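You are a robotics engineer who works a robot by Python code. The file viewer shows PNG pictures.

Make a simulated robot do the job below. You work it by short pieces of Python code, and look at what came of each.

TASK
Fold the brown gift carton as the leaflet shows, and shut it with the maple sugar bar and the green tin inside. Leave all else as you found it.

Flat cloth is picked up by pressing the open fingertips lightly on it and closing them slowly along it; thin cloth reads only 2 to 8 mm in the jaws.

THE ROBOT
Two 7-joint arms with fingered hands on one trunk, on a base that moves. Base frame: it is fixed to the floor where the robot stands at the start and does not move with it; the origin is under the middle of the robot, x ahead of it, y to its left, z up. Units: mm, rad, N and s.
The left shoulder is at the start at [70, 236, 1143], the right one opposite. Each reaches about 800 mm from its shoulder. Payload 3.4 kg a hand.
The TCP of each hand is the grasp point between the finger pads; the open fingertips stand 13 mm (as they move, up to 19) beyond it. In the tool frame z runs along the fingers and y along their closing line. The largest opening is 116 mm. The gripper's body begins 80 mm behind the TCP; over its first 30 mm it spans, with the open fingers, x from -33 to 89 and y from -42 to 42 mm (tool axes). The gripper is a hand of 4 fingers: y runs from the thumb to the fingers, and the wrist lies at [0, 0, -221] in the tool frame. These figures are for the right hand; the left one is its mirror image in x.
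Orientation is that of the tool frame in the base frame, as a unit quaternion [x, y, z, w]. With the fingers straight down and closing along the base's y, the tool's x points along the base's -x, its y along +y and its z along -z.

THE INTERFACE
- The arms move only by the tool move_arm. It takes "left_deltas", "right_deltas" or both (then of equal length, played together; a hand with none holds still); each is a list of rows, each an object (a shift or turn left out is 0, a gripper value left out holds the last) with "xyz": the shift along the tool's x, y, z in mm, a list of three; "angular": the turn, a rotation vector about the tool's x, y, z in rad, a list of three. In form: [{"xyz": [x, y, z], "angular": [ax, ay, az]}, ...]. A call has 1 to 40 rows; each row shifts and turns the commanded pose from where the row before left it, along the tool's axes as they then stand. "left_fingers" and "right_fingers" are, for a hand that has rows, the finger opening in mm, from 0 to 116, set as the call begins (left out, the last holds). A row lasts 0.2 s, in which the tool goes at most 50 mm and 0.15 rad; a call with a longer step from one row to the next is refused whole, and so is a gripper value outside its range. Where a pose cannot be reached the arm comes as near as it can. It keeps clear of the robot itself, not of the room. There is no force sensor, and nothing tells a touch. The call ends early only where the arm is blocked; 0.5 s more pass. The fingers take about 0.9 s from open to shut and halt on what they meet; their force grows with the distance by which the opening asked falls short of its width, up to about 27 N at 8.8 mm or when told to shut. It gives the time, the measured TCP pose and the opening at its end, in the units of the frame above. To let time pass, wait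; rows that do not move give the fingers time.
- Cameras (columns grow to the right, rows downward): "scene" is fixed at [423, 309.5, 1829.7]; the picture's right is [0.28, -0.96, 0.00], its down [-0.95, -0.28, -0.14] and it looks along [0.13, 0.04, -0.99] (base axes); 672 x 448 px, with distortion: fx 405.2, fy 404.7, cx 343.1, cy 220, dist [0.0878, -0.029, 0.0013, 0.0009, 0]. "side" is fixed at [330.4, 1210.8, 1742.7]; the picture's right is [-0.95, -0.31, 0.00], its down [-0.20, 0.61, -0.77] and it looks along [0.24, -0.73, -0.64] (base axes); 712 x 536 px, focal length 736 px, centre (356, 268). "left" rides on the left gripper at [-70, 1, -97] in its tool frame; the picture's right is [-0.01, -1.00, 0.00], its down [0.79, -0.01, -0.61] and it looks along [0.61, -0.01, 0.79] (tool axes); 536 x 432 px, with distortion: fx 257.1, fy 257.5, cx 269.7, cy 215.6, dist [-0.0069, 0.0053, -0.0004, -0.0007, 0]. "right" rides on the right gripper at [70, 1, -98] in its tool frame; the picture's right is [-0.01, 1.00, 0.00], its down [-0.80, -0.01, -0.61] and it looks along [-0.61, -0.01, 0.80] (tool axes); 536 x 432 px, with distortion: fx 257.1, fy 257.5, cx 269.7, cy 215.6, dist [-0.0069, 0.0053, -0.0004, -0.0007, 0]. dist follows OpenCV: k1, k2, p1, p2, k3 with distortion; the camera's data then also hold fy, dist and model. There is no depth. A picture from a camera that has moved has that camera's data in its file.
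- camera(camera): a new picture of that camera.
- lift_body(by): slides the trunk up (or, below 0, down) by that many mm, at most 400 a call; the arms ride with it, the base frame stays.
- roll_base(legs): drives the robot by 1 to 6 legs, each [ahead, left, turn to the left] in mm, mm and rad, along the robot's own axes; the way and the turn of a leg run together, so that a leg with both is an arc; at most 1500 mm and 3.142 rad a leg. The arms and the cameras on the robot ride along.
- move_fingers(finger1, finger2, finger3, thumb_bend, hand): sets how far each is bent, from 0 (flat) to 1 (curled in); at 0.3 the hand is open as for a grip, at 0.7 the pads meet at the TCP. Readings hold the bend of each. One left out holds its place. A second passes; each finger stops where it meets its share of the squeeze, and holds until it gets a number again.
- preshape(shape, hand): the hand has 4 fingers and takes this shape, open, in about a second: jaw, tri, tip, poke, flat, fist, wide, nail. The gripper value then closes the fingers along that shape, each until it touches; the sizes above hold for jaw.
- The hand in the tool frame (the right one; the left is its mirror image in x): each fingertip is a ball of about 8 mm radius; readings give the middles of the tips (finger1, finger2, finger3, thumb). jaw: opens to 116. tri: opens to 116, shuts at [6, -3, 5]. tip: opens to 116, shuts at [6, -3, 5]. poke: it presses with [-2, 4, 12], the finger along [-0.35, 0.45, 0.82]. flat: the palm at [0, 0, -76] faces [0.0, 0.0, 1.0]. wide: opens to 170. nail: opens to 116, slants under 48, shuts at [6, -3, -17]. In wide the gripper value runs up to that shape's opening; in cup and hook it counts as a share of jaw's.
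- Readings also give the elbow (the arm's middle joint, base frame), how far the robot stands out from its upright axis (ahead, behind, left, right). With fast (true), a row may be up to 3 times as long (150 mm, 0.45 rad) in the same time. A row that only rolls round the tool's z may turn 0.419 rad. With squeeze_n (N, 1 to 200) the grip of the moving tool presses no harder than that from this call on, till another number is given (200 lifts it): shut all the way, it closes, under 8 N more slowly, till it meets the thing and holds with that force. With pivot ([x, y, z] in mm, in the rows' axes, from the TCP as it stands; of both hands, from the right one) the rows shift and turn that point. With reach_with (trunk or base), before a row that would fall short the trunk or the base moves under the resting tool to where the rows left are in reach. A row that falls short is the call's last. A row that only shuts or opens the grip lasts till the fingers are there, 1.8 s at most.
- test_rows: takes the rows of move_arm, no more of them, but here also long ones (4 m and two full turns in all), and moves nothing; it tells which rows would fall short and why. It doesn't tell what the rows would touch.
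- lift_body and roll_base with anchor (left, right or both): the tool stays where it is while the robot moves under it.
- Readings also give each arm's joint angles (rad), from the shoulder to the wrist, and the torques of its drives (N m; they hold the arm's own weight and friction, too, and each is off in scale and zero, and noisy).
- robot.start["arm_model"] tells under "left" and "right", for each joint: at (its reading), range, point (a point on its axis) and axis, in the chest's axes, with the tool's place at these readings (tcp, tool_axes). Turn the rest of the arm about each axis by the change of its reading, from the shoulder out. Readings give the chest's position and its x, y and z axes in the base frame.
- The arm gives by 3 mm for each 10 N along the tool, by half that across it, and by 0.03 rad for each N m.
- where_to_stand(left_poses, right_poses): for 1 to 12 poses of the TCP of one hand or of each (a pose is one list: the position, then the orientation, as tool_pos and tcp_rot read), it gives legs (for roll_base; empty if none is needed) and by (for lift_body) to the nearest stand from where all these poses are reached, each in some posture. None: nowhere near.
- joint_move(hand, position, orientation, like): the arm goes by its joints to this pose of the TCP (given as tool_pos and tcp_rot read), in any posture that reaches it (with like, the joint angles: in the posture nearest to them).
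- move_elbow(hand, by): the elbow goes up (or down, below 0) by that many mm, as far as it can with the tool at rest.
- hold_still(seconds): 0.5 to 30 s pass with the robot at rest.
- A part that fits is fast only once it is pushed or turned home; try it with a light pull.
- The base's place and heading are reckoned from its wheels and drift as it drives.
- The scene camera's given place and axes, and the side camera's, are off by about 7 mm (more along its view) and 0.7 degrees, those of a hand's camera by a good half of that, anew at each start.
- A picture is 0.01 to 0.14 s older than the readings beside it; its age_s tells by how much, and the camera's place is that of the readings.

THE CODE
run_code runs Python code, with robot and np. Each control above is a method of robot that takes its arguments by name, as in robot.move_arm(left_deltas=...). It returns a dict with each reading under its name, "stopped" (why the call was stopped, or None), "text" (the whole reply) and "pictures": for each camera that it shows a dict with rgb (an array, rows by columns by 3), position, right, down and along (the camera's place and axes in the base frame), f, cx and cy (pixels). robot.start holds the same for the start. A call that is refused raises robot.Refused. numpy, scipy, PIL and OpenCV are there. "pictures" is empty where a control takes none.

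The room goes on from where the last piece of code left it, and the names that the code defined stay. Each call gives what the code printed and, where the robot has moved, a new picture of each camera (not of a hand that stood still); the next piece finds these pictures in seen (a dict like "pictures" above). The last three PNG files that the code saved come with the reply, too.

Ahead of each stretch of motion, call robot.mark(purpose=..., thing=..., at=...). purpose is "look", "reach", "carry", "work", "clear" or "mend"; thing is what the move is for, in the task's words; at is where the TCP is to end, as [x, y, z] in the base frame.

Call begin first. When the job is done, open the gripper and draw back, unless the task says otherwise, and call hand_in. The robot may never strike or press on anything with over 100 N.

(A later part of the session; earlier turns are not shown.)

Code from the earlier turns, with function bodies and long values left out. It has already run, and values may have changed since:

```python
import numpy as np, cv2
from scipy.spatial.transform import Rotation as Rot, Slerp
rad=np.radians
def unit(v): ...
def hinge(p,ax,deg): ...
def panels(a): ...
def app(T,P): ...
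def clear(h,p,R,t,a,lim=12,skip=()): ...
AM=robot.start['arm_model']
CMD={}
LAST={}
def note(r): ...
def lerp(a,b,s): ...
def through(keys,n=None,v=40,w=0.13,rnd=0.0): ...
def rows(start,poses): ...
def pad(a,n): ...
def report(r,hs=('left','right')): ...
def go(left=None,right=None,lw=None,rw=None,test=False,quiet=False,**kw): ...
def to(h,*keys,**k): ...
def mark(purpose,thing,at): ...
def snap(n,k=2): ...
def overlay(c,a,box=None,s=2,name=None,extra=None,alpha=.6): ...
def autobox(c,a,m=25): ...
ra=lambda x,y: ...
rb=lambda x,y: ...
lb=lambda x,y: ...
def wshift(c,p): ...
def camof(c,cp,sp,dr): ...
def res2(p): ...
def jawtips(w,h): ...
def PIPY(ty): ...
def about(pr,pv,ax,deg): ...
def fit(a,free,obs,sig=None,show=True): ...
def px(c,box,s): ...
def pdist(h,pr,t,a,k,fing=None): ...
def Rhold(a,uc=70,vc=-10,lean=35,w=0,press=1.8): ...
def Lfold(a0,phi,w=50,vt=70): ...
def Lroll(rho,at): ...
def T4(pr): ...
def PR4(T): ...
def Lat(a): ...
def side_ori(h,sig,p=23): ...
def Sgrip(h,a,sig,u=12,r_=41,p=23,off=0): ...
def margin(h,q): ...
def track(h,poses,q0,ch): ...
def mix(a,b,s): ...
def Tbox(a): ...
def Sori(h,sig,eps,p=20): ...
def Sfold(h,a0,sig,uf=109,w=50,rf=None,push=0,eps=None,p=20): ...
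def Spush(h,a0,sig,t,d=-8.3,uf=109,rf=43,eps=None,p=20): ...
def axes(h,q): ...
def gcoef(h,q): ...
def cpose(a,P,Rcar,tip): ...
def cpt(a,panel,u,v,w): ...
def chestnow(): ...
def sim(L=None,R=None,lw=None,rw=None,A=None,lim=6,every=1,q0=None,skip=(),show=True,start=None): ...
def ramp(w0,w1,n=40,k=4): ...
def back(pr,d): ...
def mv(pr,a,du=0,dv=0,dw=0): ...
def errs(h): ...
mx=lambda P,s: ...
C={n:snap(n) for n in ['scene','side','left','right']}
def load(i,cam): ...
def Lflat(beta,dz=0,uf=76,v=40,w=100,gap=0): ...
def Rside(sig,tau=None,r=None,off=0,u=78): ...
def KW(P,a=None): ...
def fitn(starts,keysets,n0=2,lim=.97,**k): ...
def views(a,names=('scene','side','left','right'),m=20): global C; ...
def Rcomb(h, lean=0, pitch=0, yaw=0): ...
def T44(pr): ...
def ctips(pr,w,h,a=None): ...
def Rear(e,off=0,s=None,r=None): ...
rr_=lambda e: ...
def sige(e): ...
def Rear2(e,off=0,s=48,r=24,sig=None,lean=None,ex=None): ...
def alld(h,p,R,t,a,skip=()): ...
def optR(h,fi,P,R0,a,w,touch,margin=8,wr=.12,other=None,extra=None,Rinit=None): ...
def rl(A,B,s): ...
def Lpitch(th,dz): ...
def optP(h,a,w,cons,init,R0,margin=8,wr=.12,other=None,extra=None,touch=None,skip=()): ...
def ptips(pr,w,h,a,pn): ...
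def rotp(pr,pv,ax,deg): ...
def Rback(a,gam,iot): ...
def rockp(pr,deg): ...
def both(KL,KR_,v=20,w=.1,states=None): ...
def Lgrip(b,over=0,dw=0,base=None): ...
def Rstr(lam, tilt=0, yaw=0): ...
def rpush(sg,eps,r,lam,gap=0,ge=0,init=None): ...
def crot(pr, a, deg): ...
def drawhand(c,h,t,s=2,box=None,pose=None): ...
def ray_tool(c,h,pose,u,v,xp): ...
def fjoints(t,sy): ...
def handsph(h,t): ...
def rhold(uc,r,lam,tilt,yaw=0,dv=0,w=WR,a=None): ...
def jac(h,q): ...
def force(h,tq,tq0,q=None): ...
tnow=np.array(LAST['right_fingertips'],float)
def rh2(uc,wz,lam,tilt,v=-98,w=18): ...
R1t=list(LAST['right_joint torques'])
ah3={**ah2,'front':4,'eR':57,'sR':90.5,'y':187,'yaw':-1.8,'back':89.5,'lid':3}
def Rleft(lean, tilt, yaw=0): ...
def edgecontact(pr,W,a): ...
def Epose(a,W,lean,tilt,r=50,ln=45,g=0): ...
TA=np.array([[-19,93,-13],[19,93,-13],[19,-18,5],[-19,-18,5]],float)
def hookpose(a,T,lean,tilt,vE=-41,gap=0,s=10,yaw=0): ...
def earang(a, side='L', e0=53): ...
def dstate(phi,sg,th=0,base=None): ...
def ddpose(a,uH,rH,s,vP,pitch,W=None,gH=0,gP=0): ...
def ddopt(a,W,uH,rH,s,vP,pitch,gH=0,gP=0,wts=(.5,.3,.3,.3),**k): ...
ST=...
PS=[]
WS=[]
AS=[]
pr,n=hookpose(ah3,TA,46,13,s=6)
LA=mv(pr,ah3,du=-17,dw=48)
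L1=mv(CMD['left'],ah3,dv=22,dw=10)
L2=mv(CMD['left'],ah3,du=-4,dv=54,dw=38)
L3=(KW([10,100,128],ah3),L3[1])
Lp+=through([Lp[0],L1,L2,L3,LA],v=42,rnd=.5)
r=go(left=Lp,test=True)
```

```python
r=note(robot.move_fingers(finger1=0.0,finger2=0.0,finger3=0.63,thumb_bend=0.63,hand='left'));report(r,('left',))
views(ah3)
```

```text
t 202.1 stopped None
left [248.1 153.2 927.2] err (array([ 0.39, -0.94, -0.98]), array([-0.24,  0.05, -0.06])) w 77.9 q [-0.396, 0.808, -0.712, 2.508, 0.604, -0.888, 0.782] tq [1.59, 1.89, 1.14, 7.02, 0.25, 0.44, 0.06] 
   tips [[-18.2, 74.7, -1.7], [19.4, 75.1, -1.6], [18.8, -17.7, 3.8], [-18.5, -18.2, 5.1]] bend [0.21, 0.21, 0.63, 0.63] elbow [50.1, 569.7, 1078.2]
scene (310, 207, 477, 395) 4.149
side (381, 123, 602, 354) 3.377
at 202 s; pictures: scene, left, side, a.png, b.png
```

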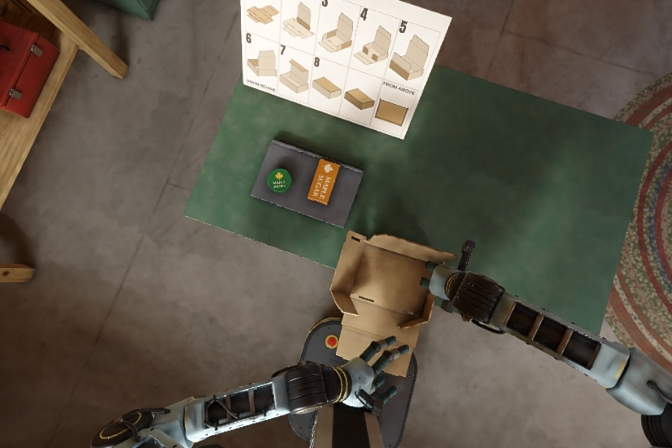

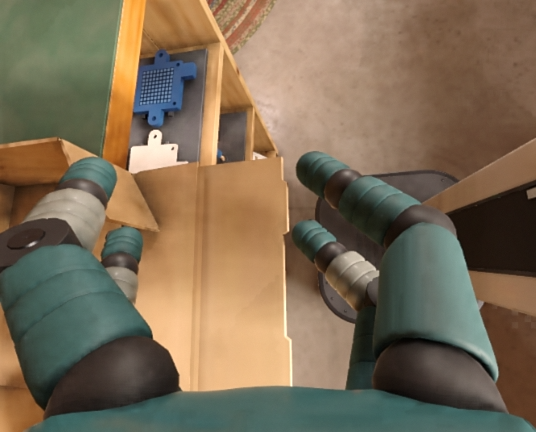

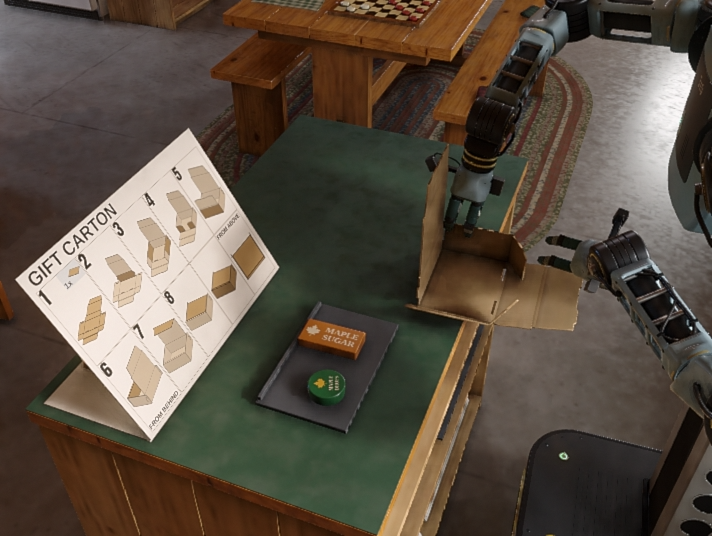

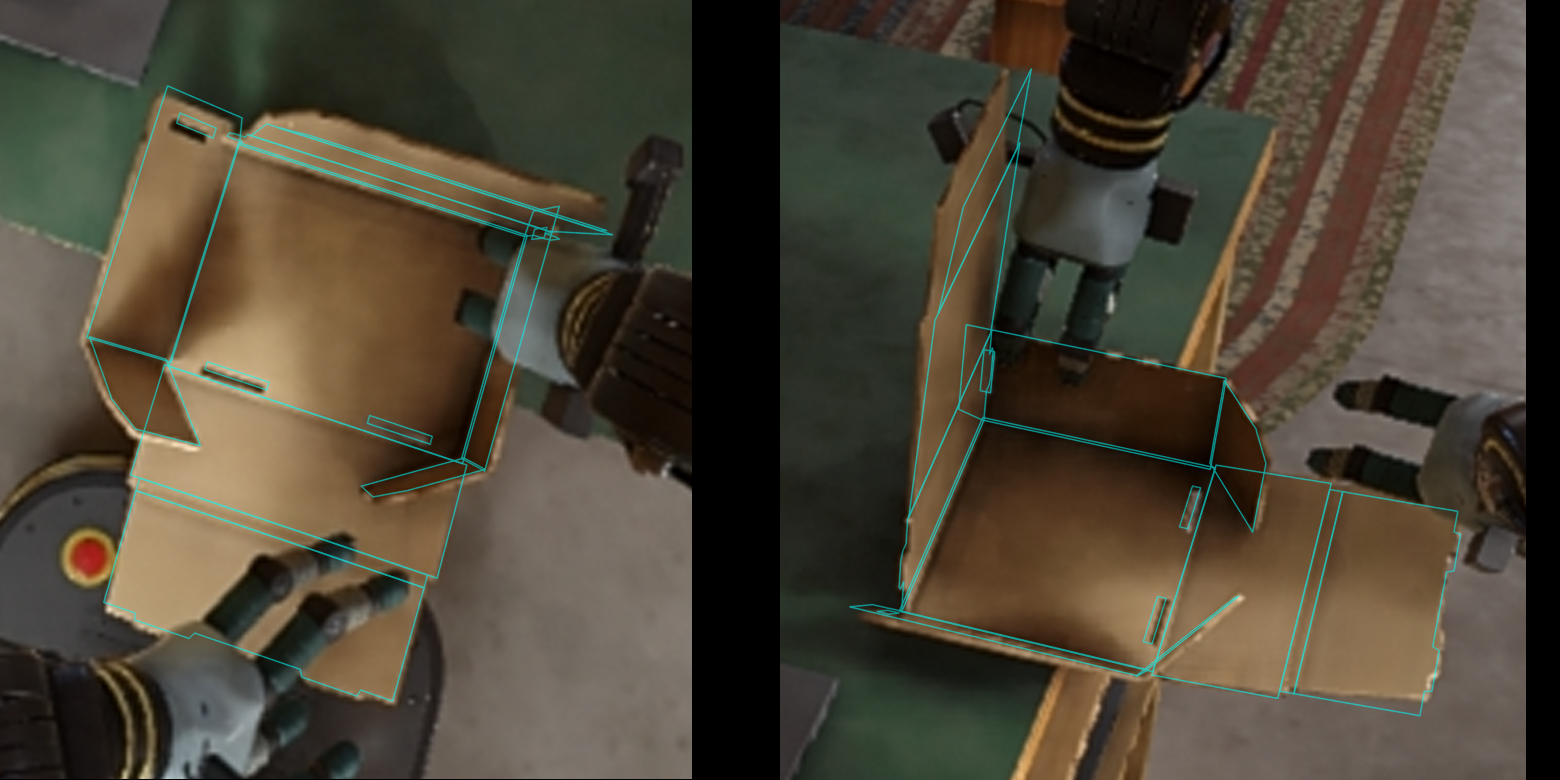

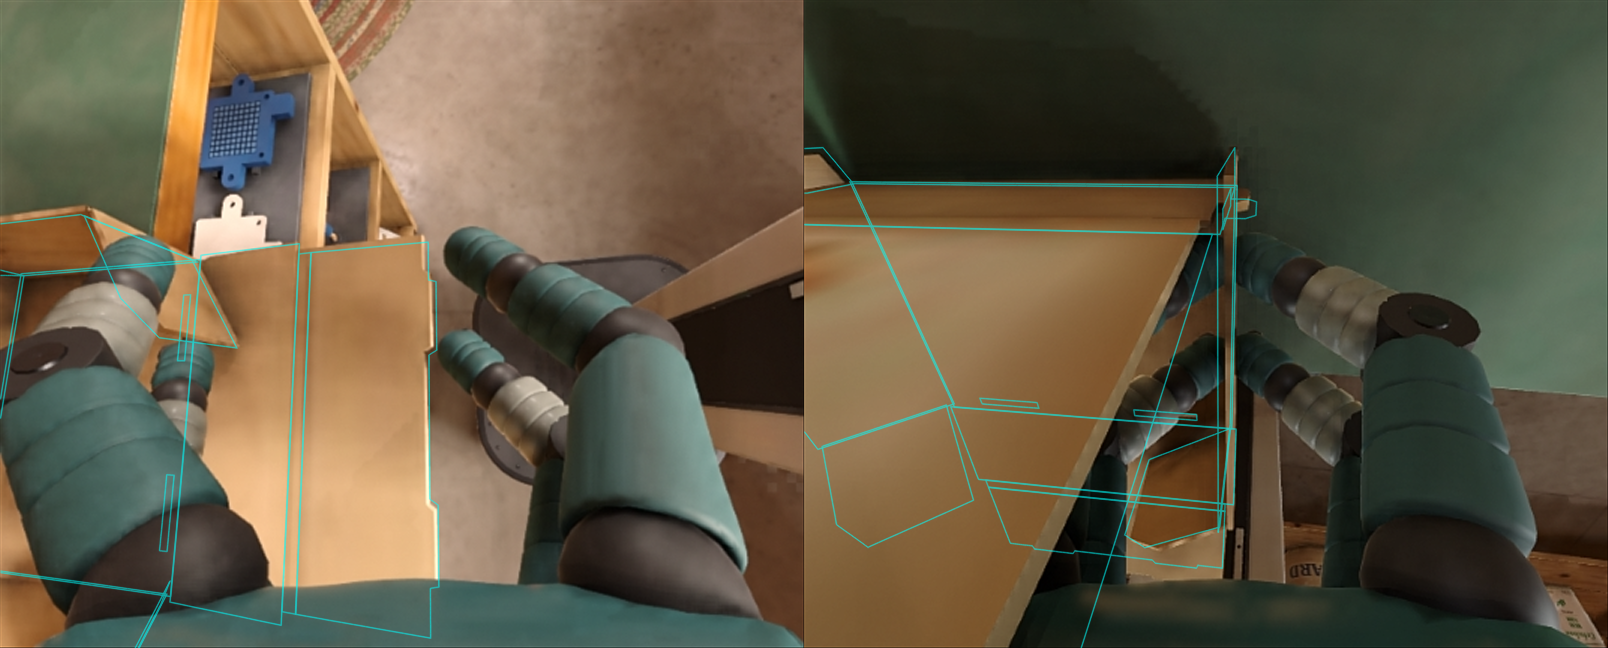

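```python
r=note(robot.hold_still(seconds=0.8));report(r,('left',))
views(ah3,('scene','side','left'))
overlay(C['left'],None,(0,110,320,400),4,name='a.png');overlay(C['side'],None,(395,210,595,345),7,name='b.png');overlay(C['scene'],None,(320,220,470,385),6,name='c.png');
```

```text
t 202.9 stopped None
left [248.1 153.2 927.2] err (array([ 0.39, -0.94, -0.98]), array([-0.24,  0.05, -0.06])) w 90.7 q [-0.396, 0.808, -0.712, 2.508, 0.604, -0.888, 0.782] tq [1.48, 2.0, 1.12, 6.91, 0.28, 0.41, 0.06] 
   tips [[-19.1, 87.3, -8.3], [19.9, 85.1, -7.2], [18.8, -17.7, 3.8], [-18.5, -18.2, 5.1]] bend [0.07, 0.08, 0.63, 0.63] elbow [50.1, 569.7, 1078.2]
scene (310, 207, 477, 395) 4.149
side (381, 123, 602, 354) 3.377
at 203 s; pictures: scene, left, side, a.png, b.png, c.png
```

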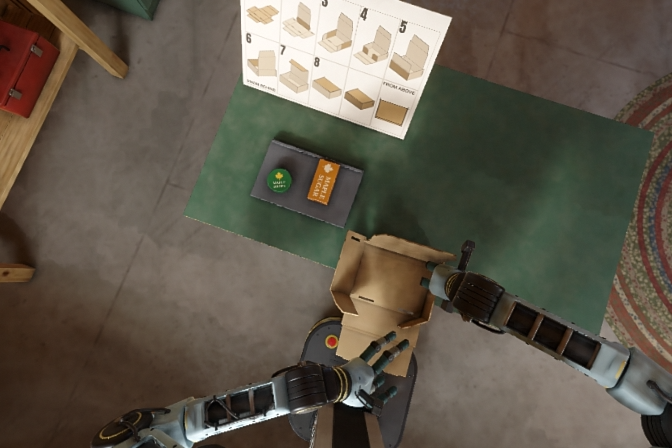

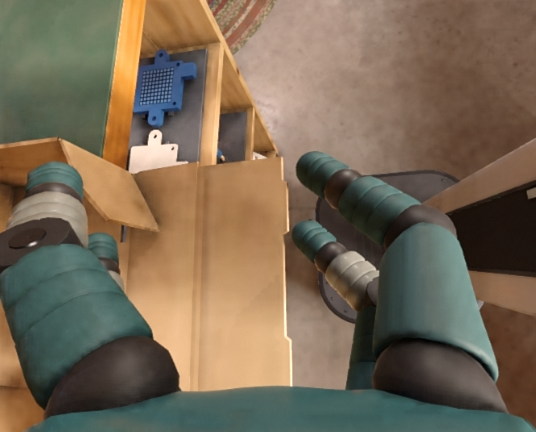

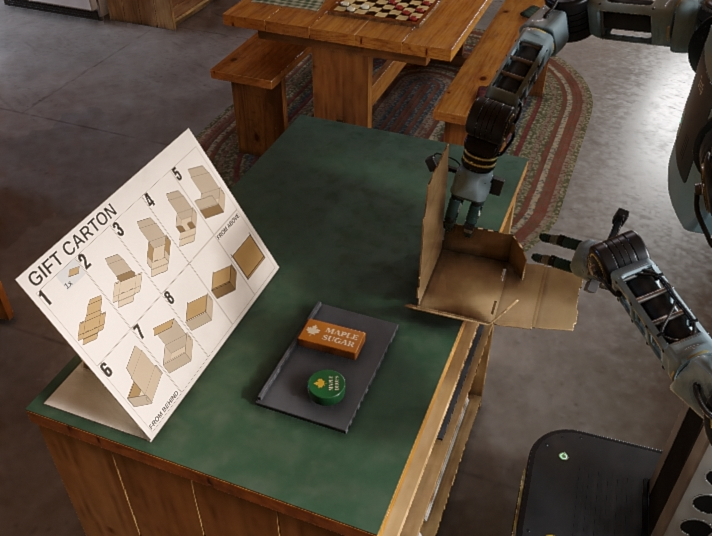

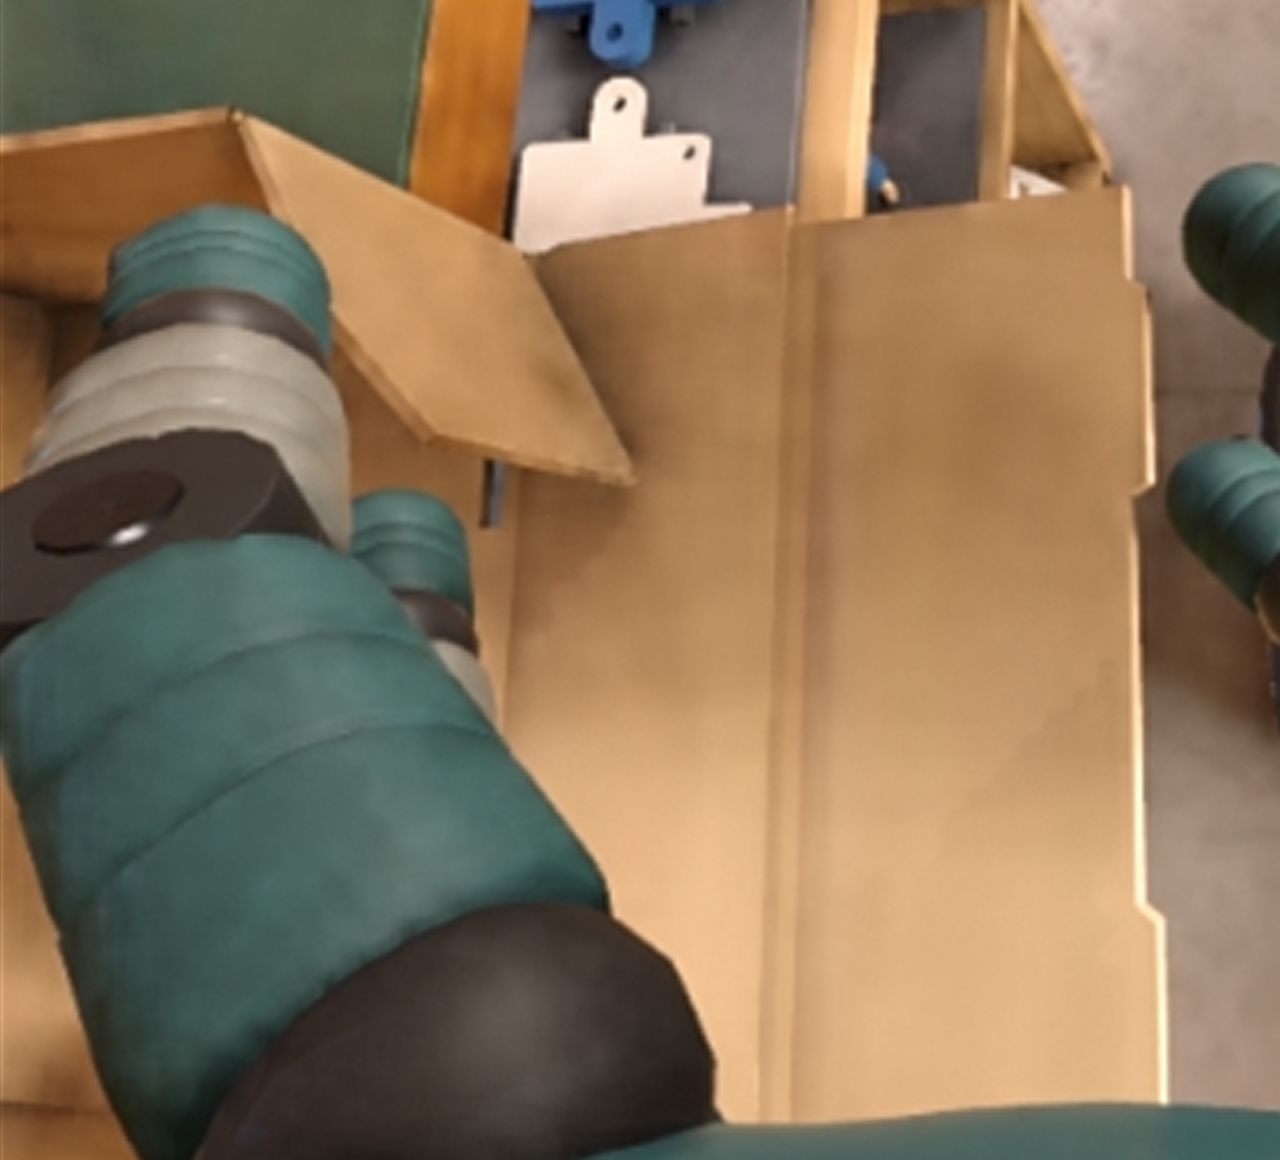

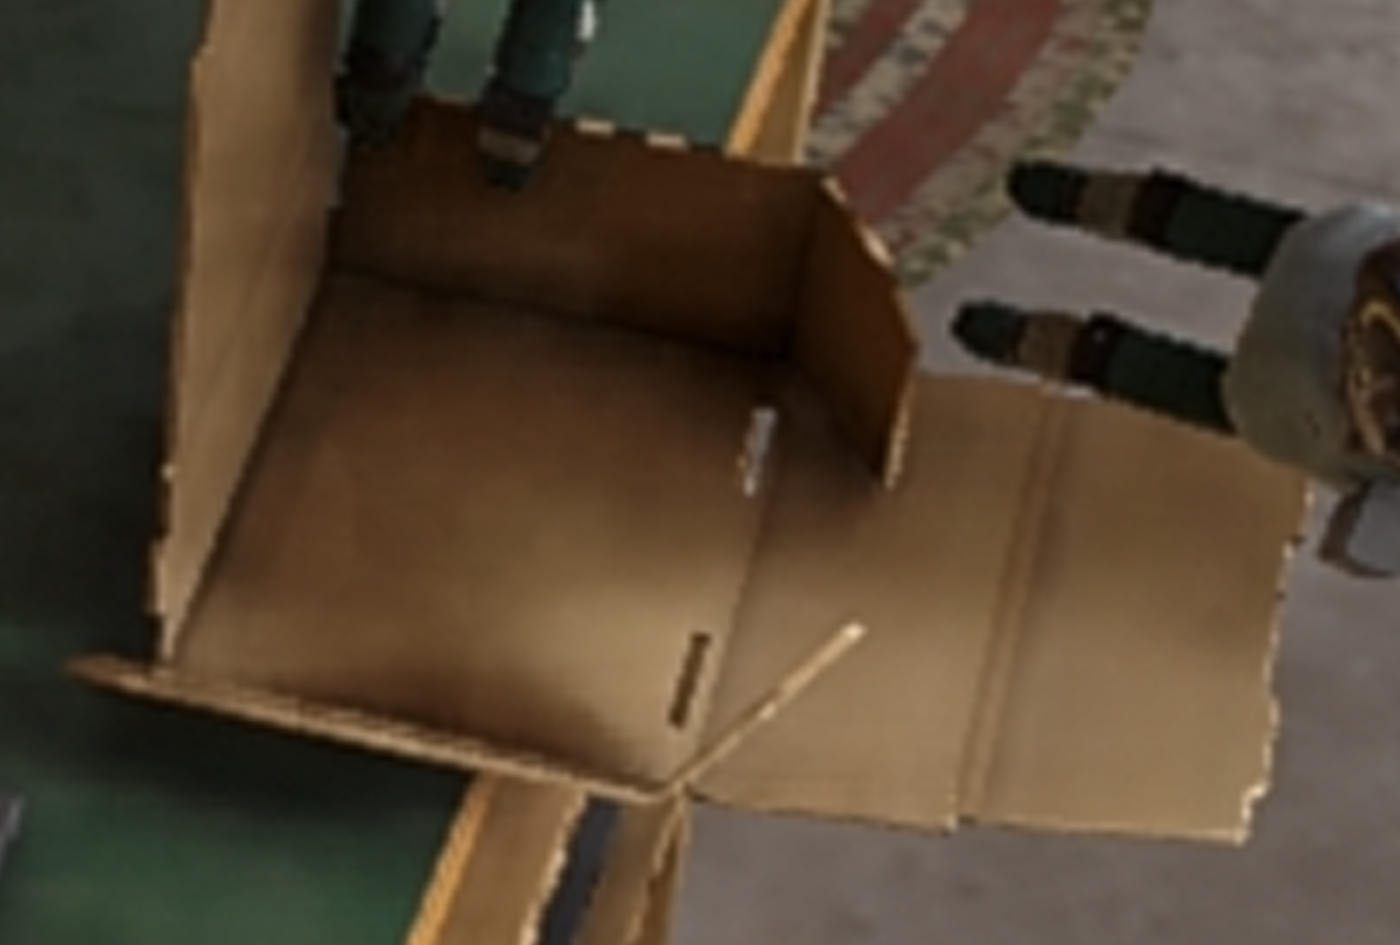

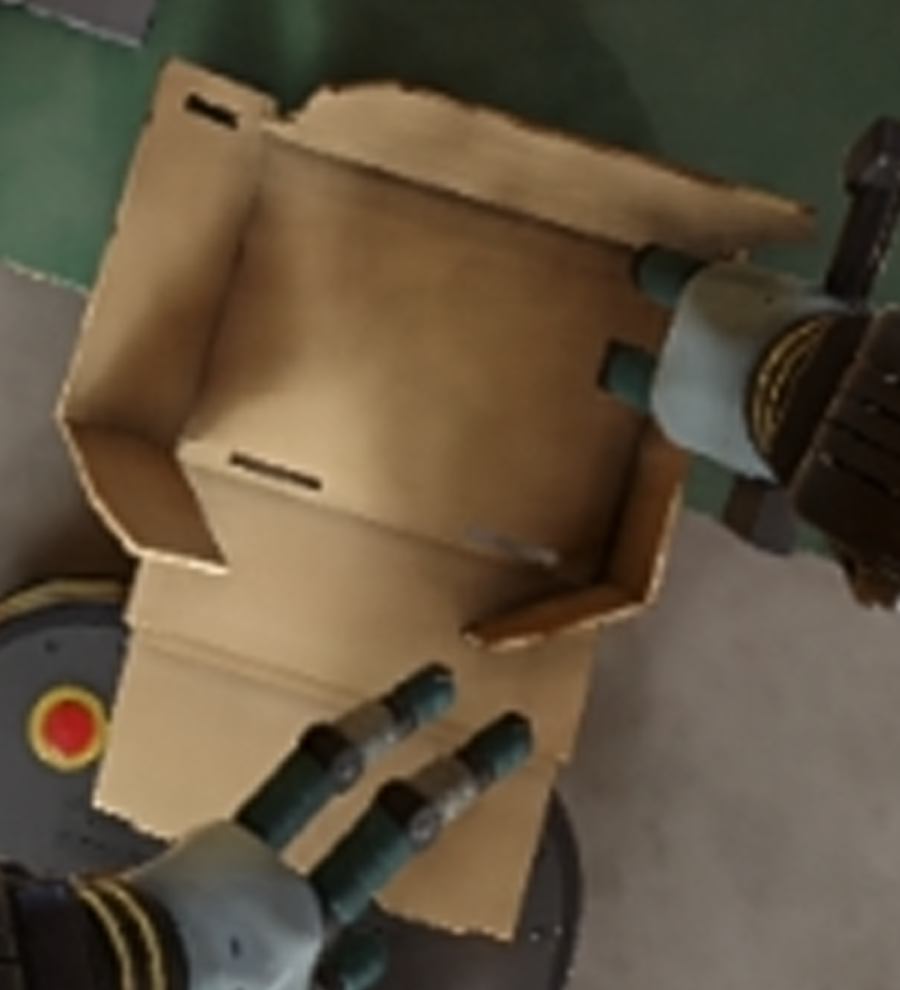

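```python
def Tbox(a):
    T=np.eye(4);T[:3,:3]=Rot.from_euler('z',a['yaw'],degrees=True).as_matrix();T[:3,3]=[a['x'],a['y'],a['z']]
    if a.get('rock',0): T=T@hinge((a['edge'],0,-2),(0,-1,0),a['rock'])
    if a.get('roll',0): T=T@hinge((0,-86,-3),(1,0,0),a['roll'])
    return T
pl=px(C['left'],(0,110,320,400),4);ps=px(C['side'],(395,210,595,345),7);pc=px(C['scene'],(320,220,470,385),6)
oL=[pl(('sR',.5,-150,0),226,114),pl(('eR',-58.3,-90,-3),636,484),pl(('eR',-58.3,-137.7,-3),440,434),pl(('front',-65,-88.5,0),788,209),pl(('inner',-133,-82,0),1120,186),pl(('inner',-133,-30,0),1130,498),pl(('inner',-133,30,0),1137,906),pl(('base',7,-29.5,0),480,527)]
oS=[ps('sLb',68,666),ps('inL',1241,840),ps('frL',953,828),ps('eL0',858,629),ps('eR0',888,487),ps('sRf',822,177),ps('slotL',691,679),ps('slotR',758,450),ps(('back',194,85),168,470),ps('lidL',198,60)]
oC=[pc('sLb',171,57),pc('sLf',60,412),pc('eL0',228,569),pc('inL',92,803),pc('inR',512,940),pc('frR',567,762),pc('slotL',276,471),pc(('sL',130.5,121),212,110),pc('sRf',652,600),pc('tuckR',815,212)]
an=fit({**ah3,'roll':0},['x','y','yaw','roll','back','lid','sL','sR','eL','eR','front','ridge'],oL+oS+oC,{'roll':2,'lid':3,'ridge':2,'back':1.5})
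an2=fit(an,['x','y','z'],oL,{'z':2})
```

```text
{'x': '382.9+-0.5', 'y': '188.3+-0.7', 'yaw': '-0.9+-0.2', 'roll': '0.0+-0.2', 'back': '88.1+-0.9', 'lid': '1.1+-1.3', 'sL': '39.9+-1.0', 'sR': '87.2+-0.4', 'eL': '54.2+-0.9', 'eR': '57.6+-0.5', 'front': '7.9+-0.6', 'ridge': '1.7+-1.2'} cam shifts [ 0.9  0.4 -1.6 -0.3 -0.  -0.1  0.1 -0.  -0. ]
[(('sR', 0.5, -150, 0), [0.1, 2.3]), (('eR', -58.3, -90, -3), [0.2, -0.7]), (('eR', -58.3, -137.7, -3), [-1.6, -0.2]), (('front', -65, -88.5, 0), [-0.2, -0.3]), (('inner', -133, -82, 0), [0.8, -0.7]), (('inner', -133, -30, 0), [-0.1, 0.2]), (('inner', -133, 30, 0), [0.0, -0.1]), (('base', 7, -29.5, 0), [0.2, 0.8]), ('sLb', [-1.2, -0.4]), ('inL', [0.5, 0.2]), ('frL', [-0.6, 0.4]), ('eL0', [0.1, -0.1]), ('eR0', [-0.0, -0.2]), ('sRf', [1.3, -0.9]), ('slotL', [-0.3, 0.5]), ('slotR', [-0.2, -0.3]), (('back', 194, 85), [0.1, 1.0]), ('lidL', [-0.4, -0.3]), ('sLb', [-0.3, -0.7]), ('sLf', [-0.2, 1.0]), ('eL0', [-0.2, -0.1]), ('inL', [-0.2, -0.1]), ('inR', [0.1, -0.1]), ('frR', [0.9, -0.4]), ('slotL', [0.1, -0.1]), (('sL', 130.5, 121), [0.0, -0.0]), ('sRf', [-0.7, 1.0]), ('tuckR', [0.3, 0.5])]
{'x': '383.9+-1.2', 'y': '188.7+-1.2', 'z': '861.7+-1.2'} cam shifts [ 0.   0.  -0.4]
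[(('sR', 0.5, -150, 0), [0.2, 2.3]), (('eR', -58.3, -90, -3), [0.2, -0.7]), (('eR', -58.3, -137.7, -3), [-1.6, -0.1]), (('front', -65, -88.5, 0), [-0.2, -0.3]), (('inner', -133, -82, 0), [0.8, -0.6]), (('inner', -133, -30, 0), [-0.2, 0.3]), (('inner', -133, 30, 0), [-0.0, -0.1]), (('base', 7, -29.5, 0), [0.2, 0.8])]
at 203 s; pictures: none, as the robot has not moved
```

```python
an={**an,'x':383.4,'y':188.4,'z':862.4,'roll':0,'sR':87.6,'ridge':1,'inner':1}
def hk(phi,tilt,lean=46,vE=-46,s=6,T=None,gap=0):
    T=TA if T is None else T;a={**an,'front':phi};pr,n=hookpose(a,T,lean,tilt,vE=vE,s=s)
    nv=unit(.5*np.array([np.cos(rad(n)),0,np.sin(rad(n))])+.5*panels(a)['inner'][:3,2])
    for it in range(6):
        D,S,N=alld('left',*pr,T,a);d=D['inner'][42:84].min();pr=mv(pr,a,*(nv*(d-gap)))
    t=app(np.linalg.inv(Tbox(a))@T44(pr),T)
    # ear angle that the rear upper finger forces
    e=57.6
    while e<112 and alld('left',*pr,T,{**a,'eR':e})[0]['eR'][:42].min()<0: e+=1
    a['eR']=max(e,earang(a,'R',57.6));a['eL']=earang(a,'L',54)
    return pr,a,t,e
KH=[hk(8,7),hk(15,-1),hk(23,-8),hk(30,-9,vE=-44,s=7),hk(38,-6,48,vE=-32,s=8)]
for pr,a,t,e in KH: print(a['front'],'ear pushed',e,'needed',earang(a,'R',57.6),t.round(0).tolist(),clear('left',*pr,TA,a,7))
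K0=mv(KH[0][0],an,du=-19,dw=-1)
print(clear('left',*K0,TA,an,12))
Lp=to('left',mv(K0,an,du=-2,dw=22),K0,v=22)
sim(L=Lp+[k[0] for k in KH],lw=TA,rw=tnow,A=[an]*len(Lp)+[k[1] for k in KH],lim=7)
go(left=Lp+through([K0]+[k[0] for k in KH],v=10),test=True);
```

```text
8 ear pushed 68.6 needed 57.6 [[-28.0, -46.0, 61.0], [-24.0, -20.0, 33.0], [-133.0, -33.0, 8.0], [-136.0, -59.0, 35.0]] ['inner:f3d 0.9(out)', 'eR:f1t 1.8(out)']
15 ear pushed 77.6 needed 70.1 [[-19.0, -46.0, 61.0], [-20.0, -20.0, 34.0], [-131.0, -33.0, 23.0], [-131.0, -59.0, 51.0]] ['inner:f3d 0.9(out)', 'eR:f1t 1.3(out)']
23 ear pushed 57.6 needed 77.6 [[-11.0, -46.0, 65.0], [-15.0, -20.0, 38.0], [-126.0, -33.0, 41.0], [-122.0, -59.0, 68.0]] ['inner:f3d 0.9(out)', 'eR:f1t -5.6(out)']
30 ear pushed 57.6 needed 80.6 [[-3.0, -44.0, 77.0], [-7.0, -18.0, 50.0], [-118.0, -31.0, 55.0], [-114.0, -57.0, 82.0]] ['inner:f3d 1.0(out)', 'eR:f2t 3.0(in)']
38 ear pushed 57.6 needed 83.1 [[8.0, -32.0, 98.0], [5.0, -7.0, 70.0], [-107.0, -20.0, 70.0], [-104.0, -45.0, 98.0]] ['inner:f3d 1.0(out)']
['eR:f1t 9.3(out)']
 0 L q[-0.4 0.8 -0.7 2.4 0.7 -0.9 0.8] []
 1 L q[-0.3 0.8 -0.7 2.4 0.7 -0.9 0.8] []
 2 L q[-0.3 0.7 -0.7 2.3 0.8 -0.9 0.7] ['inner:f3d 0.9(out)', 'eR:f1t 1.8(out)']
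 3 L q[-0.2 0.7 -0.7 2.3 0.9 -1.0 0.8] ['inner:f3d 0.9(out)', 'eR:f1t 1.3(out)']
 4 L q[-0.1 0.7 -0.7 2.3 1.0 -1.2 0.9] ['inner:f3d 0.9(out)', 'eR:f1t -5.6(out)']
 5 L q[-0.1 0.7 -0.7 2.3 1.1 -1.2 0.9] ['inner:f3d 1.0(out)', 'eR:f2t 3.0(in)']
 6 L q[-0.1 0.7 -0.6 2.3 1.1 -1.2 0.9] ['inner:f3d 1.0(out)']
13 rows: every row is in reach
left fingertips at the last pose, as now bent (base frame): [[383.0, 153.0, 957.0], [379.0, 177.0, 929.0], [275.0, 171.0, 932.0], [277.0, 145.0, 960.0]]
at 203 s; pictures: scene, side
```

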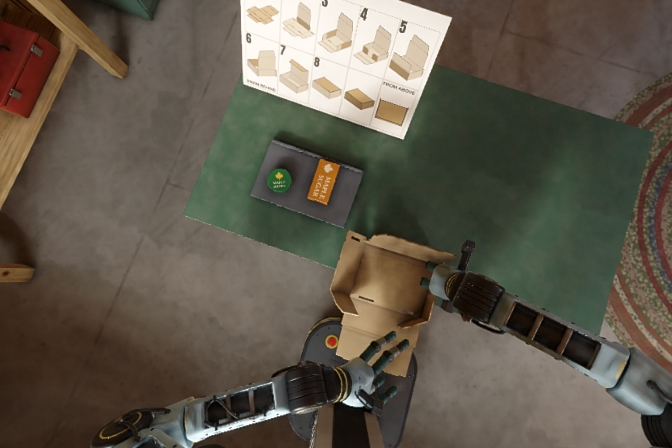

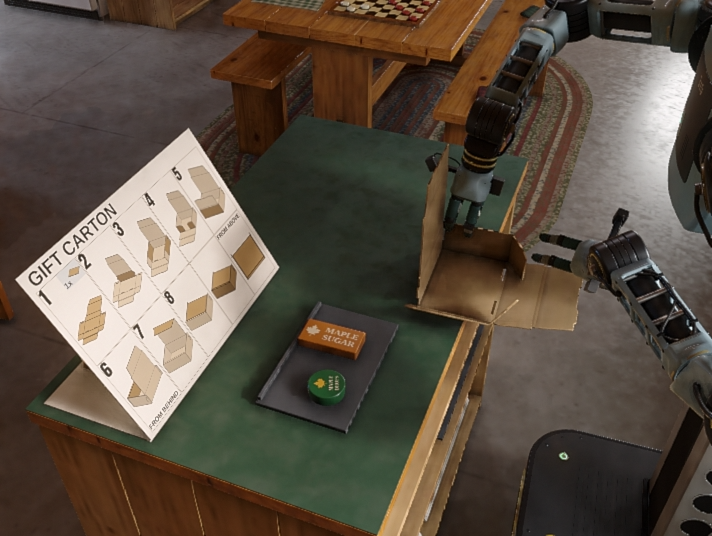

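```python
def hk(phi,tilt,lean=46,vE=-68,s=6,T=None,gap=0):
    T=TA if T is None else T;a={**an,'front':phi};pr,n=hookpose(a,T,lean,tilt,vE=vE,s=s)
    nv=unit(.5*np.array([np.cos(rad(n)),0,np.sin(rad(n))])+.5*panels(a)['inner'][:3,2])
    for it in range(8):
        D,S,N=alld('left',*pr,T,a);d=D['inner'][42:84].min();pr=mv(pr,a,*(nv*(d-gap)))
    t=app(np.linalg.inv(Tbox(a))@T44(pr),T)
    hit=[e for e in range(57,115) if alld('left',*pr,T,{**a,'eR':e})[0]['eR'][:42].min()<0];e=max(hit)+1 if hit else 0
    a['eR']=max(e,earang(a,'R',57.6));a['eL']=earang(a,'L',54)
    return pr,a,t,e
KH=[hk(8,9),hk(15,0),hk(23,-7),hk(30,-7,vE=-66,s=7),hk(36,0,47,vE=-58,s=8)]
for pr,a,t,e in KH: print(a['front'],'ear pushed',e,'needed',earang(a,'R',57.6),t.round(0).tolist(),clear('left',*pr,TA,a,7))
K0=mv(KH[0][0],an,du=-19,dw=-1)
print(clear('left',*K0,TA,an,12))
Lp=to('left',mv(K0,an,du=-2,dw=22),K0,v=22)
sim(L=Lp+[k[0] for k in KH],lw=TA,rw=tnow,A=[an]*len(Lp)+[k[1] for k in KH],lim=7)
r=go(left=Lp+through([K0]+[k[0] for k in KH],v=10),test=True)
if 'every row' in r['text']:
    mark('reach','right ear and front wall of the carton',K0[0])
    go(left=Lp);views(an)
```

```text
8 ear pushed 72 needed 57.6 [[-30.0, -68.0, 63.0], [-25.0, -42.0, 36.0], [-133.0, -55.0, 6.0], [-137.0, -81.0, 33.0]] ['inner:f3d 1.0(out)', 'eR:f2t 1.4(out)']
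15 ear pushed 77 needed 70.1 [[-21.0, -68.0, 62.0], [-21.0, -42.0, 35.0], [-132.0, -55.0, 22.0], [-132.0, -81.0, 50.0]] ['inner:f3d 0.9(out)', 'eR:f2t 1.2(out)']
23 ear pushed 84 needed 77.6 [[-12.0, -68.0, 66.0], [-15.0, -42.0, 39.0], [-127.0, -55.0, 40.0], [-124.0, -81.0, 67.0]] ['inner:f3d 0.9(out)', 'eR:f2t 1.8(out)']
30 ear pushed 93 needed 80.6 [[-4.0, -66.0, 80.0], [-7.0, -40.0, 53.0], [-119.0, -53.0, 54.0], [-116.0, -79.0, 81.0]] ['inner:f3d 1.0(out)', 'eR:f2t 1.3(out)']
36 ear pushed 0 needed 82.6 [[2.0, -58.0, 106.0], [2.0, -32.0, 78.0], [-109.0, -45.0, 65.0], [-109.0, -71.0, 93.0]] ['inner:f3m 1.0(out)']
['eR:f2t 4.7(out)']
 0 L q[-0.4 0.7 -0.7 2.5 0.6 -0.9 0.8] []
 1 L q[-0.3 0.7 -0.8 2.4 0.6 -0.9 0.8] ['eR:f2t 6.0(out)']
 2 L q[-0.3 0.7 -0.8 2.3 0.6 -0.9 0.8] ['eR:f2t 4.7(out)']
 3 L q[-0.3 0.7 -0.8 2.3 0.6 -0.9 0.8] ['inner:f3d 1.0(out)', 'eR:f2t 1.4(out)']
 4 L q[-0.2 0.6 -0.8 2.3 0.8 -1.1 0.8] ['inner:f3d 0.9(out)', 'eR:f2t 1.2(out)']
 5 L q[-0.1 0.6 -0.7 2.3 0.9 -1.2 0.9] ['inner:f3d 0.9(out)', 'eR:f2t 1.8(out)']
 6 L q[-0.1 0.6 -0.7 2.3 1.0 -1.2 0.9] ['inner:f3d 1.0(out)', 'eR:f2t 1.3(out)']
 7 L q[-0.1 0.6 -0.7 2.4 0.9 -1.2 0.9] ['inner:f3m 1.0(out)']
14 rows: every row is in reach
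left fingertips at the last pose, as now bent (base frame): [[377.0, 127.0, 964.0], [377.0, 152.0, 935.0], [273.0, 146.0, 928.0], [272.0, 119.0, 955.0]]
t 204.1 stopped None
left [246.3 126.4 887.7] err (array([ 0.87, -0.09,  0.2 ]), array([ 0.26, -0.2 , -0.17])) w 96.3 q [-0.353, 0.67, -0.799, 2.347, 0.567, -0.895, 0.77] tq [0.91, 0.56, 0.78, 6.93, 0.24, 0.42, 0.03] 
   tips [[-18.9, 92.1, -11.2], [18.8, 92.4, -10.5], [18.8, -17.7, 3.8], [-18.5, -18.2, 5.1]] bend [0.0, 0.0, 0.63, 0.63] elbow [51.3, 539.0, 1053.0]
right [482.6 101.7 917.7] err (array([ 0.51, -0.44,  6.99]), array([ 0.07, -0.27,  0.  ])) w 4.2 q [1.47, 0.496, -1.883, 1.799, -1.864, 1.115, -0.145] tq [8.59, -0.83, 3.55, 1.25, 0.09, -0.44, 0.03] 
   tips [[19.3, 10.2, 2.5], [-18.8, 11.0, 3.2], [-19.6, -0.4, 2.3], [19.1, -1.6, 1.6]] bend [0.69, 0.69, 0.74, 0.74] elbow [362.7, -195.1, 1239.0]
scene (309, 208, 476, 396) 4.149
side (383, 123, 603, 350) 3.436
at 204 s; pictures: scene, left, side, a.png, b.png
```

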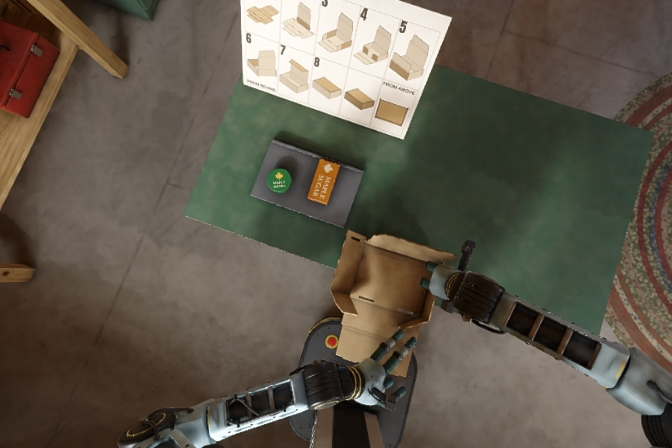

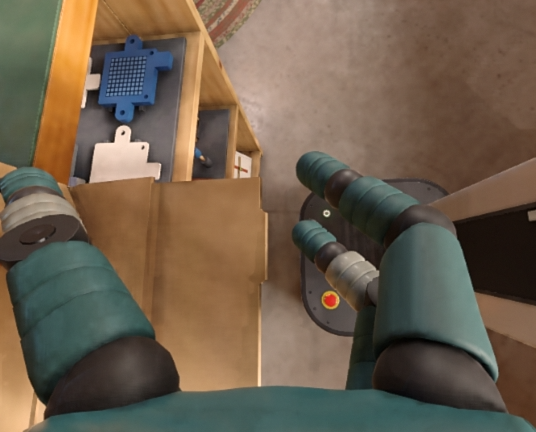

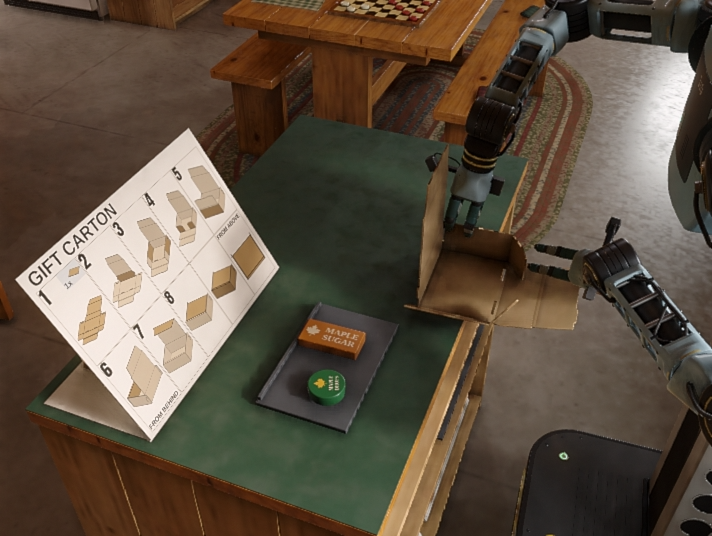

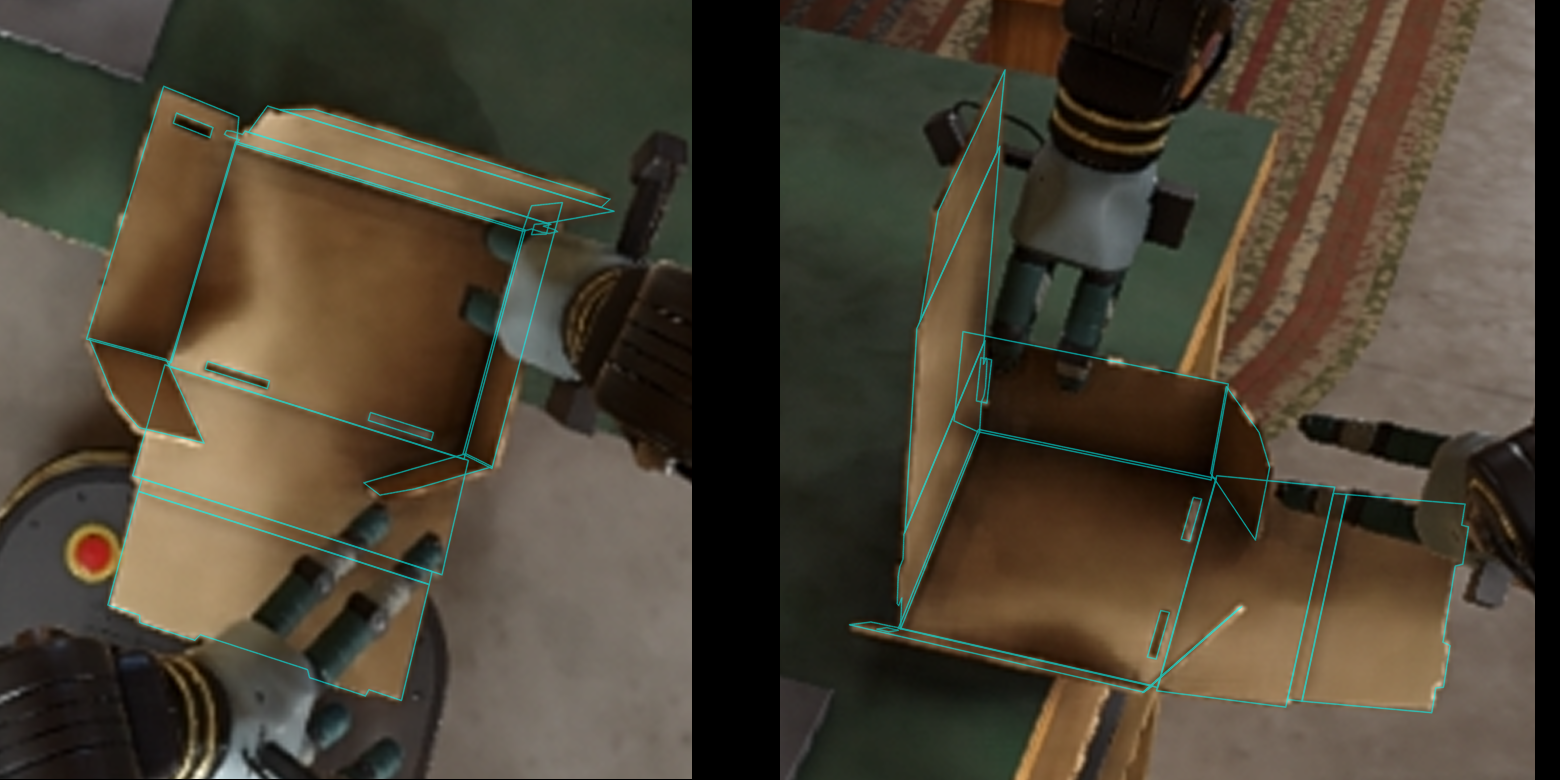

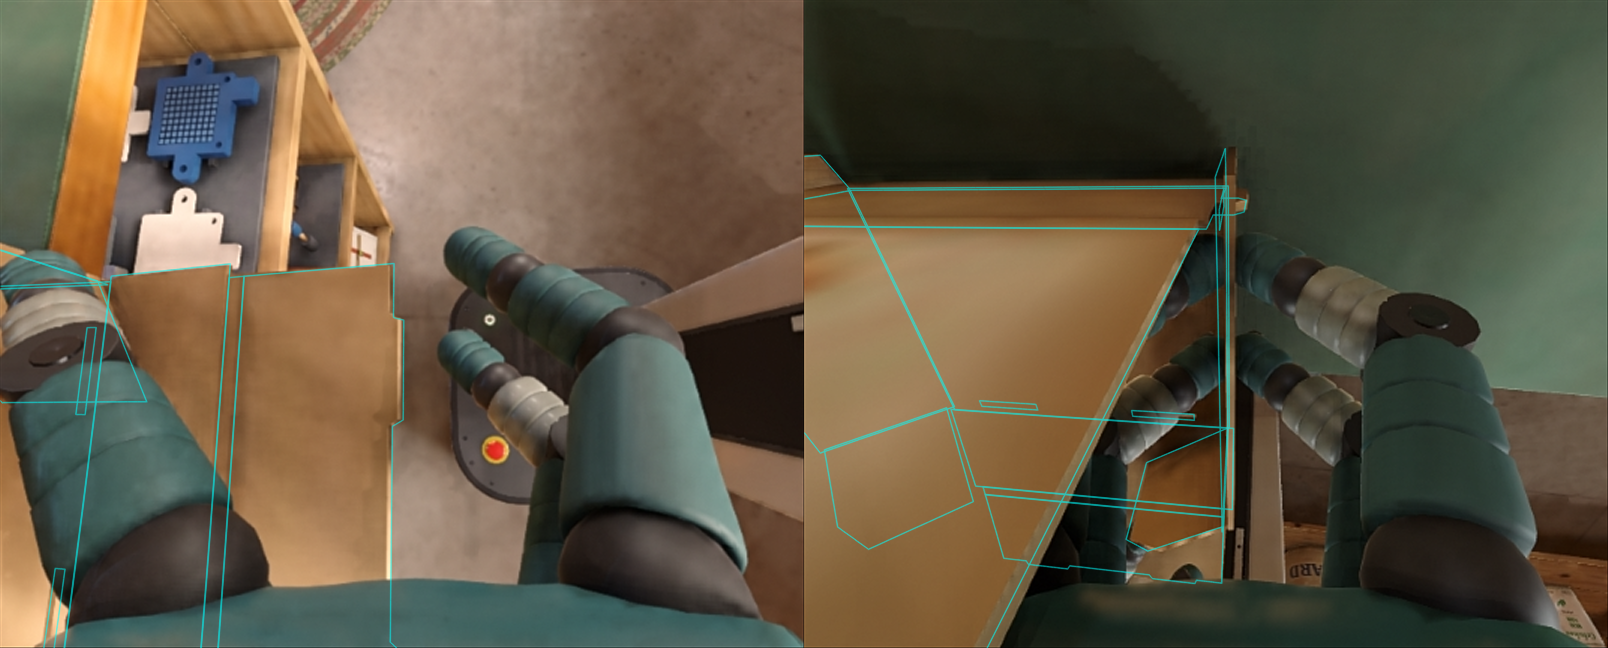

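```python
TA=np.array([[-19,92.2,-11],[19,92.2,-11],[19,-18,4.5],[-19,-18,4.5]],float)
KH=[hk(8,9),hk(15,0),hk(23,-7),hk(30,-7,vE=-66,s=7),hk(36,0,47,vE=-58,s=8),hk(45,6,50,vE=-42,s=9)]
for pr,a,t,e in KH: print(a['front'],'ear pushed',e,'needed',earang(a,'R',57.6),t.round(0).tolist(),clear('left',*pr,TA,a,7))
Lp=to('left',*[k[0] for k in KH],v=10,w=.06,rnd=.2)
r=go(left=Lp,test=True)
if 'every row' in r['text']:
    mark('work','right ear in and front wall up',Lp[-1][0])
    go(left=Lp);views(KH[-1][1])
    print(force('right',LAST['right_joint torques'],R1t))
```

```text
8 ear pushed 72 needed 57.6 [[-30.0, -68.0, 61.0], [-26.0, -42.0, 34.0], [-133.0, -53.0, 6.0], [-137.0, -79.0, 33.0]] ['inner:f3d 1.0(out)', 'eR:f2t 1.7(out)']
15 ear pushed 77 needed 70.1 [[-21.0, -68.0, 60.0], [-21.0, -42.0, 33.0], [-131.0, -53.0, 22.0], [-131.0, -79.0, 50.0]] ['inner:f3d 0.9(out)', 'eR:f2t 1.8(out)']
23 ear pushed 83 needed 77.6 [[-13.0, -68.0, 64.0], [-16.0, -42.0, 37.0], [-127.0, -53.0, 40.0], [-123.0, -79.0, 67.0]] ['inner:f3d 1.0(out)', 'eR:f2t 1.7(out)']
30 ear pushed 92 needed 80.6 [[-5.0, -66.0, 79.0], [-8.0, -40.0, 51.0], [-119.0, -51.0, 54.0], [-115.0, -77.0, 81.0]] ['inner:f3d 1.0(out)', 'eR:f2t 1.2(out)']
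36 ear pushed 0 needed 82.6 [[1.0, -58.0, 104.0], [1.0, -32.0, 76.0], [-109.0, -43.0, 66.0], [-109.0, -69.0, 93.0]] ['inner:f3m 1.0(out)']
45 ear pushed 0 needed 85.1 [[11.0, -42.0, 130.0], [14.0, -18.0, 101.0], [-94.0, -29.0, 80.0], [-97.0, -54.0, 109.0]] ['inner:f3t 1.0(out)']
16 rows: every row is in reach
left fingertips at the last pose, as now bent (base frame): [[392.0, 146.0, 992.0], [396.0, 171.0, 963.0], [287.0, 161.0, 942.0], [284.0, 136.0, 970.0]]
t 207.9 stopped None
left [303.1 152.5 960.7] err (array([-1.55,  1.04, -0.76]), array([ 0.05, -0.14, -0.14])) w 96.2 q [-0.185, 0.712, -0.579, 2.433, 0.972, -1.08, 0.771] tq [3.29, 2.16, 2.69, 6.65, 0.41, 0.58, 0.02] 
   tips [[-18.9, 92.1, -11.2], [18.8, 92.4, -10.5], [19.6, -20.2, 4.1], [-18.5, -18.2, 5.1]] bend [0.0, 0.0, 0.62, 0.63] elbow [94.1, 552.3, 1054.4]
right [482.6 101.4 917.6] err (array([ 0.51, -0.74,  6.89]), array([ 0.19, -0.27, -0.1 ])) w 4.2 q [1.468, 0.496, -1.885, 1.801, -1.866, 1.115, -0.143] tq [8.72, -1.53, 3.8, 1.56, 0.15, -0.63, -0.02] 
   tips [[19.3, 10.2, 2.5], [-18.8, 11.0, 3.2], [-19.6, -0.4, 2.3], [19.1, -1.6, 1.6]] bend [0.69, 0.69, 0.74, 0.74] elbow [361.0, -192.9, 1239.2]
scene (309, 208, 476, 386) 4.382
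side (383, 123, 588, 344) 3.529
(array([ -0.6,   0.9, -15.1]), array([  79., -120.,   71.]), array([ 0.5,  0.1, -0.5,  0.2, -0. , -0. ,  0. ]))
at 208 s; pictures: scene, left, side, a.png, b.png
```

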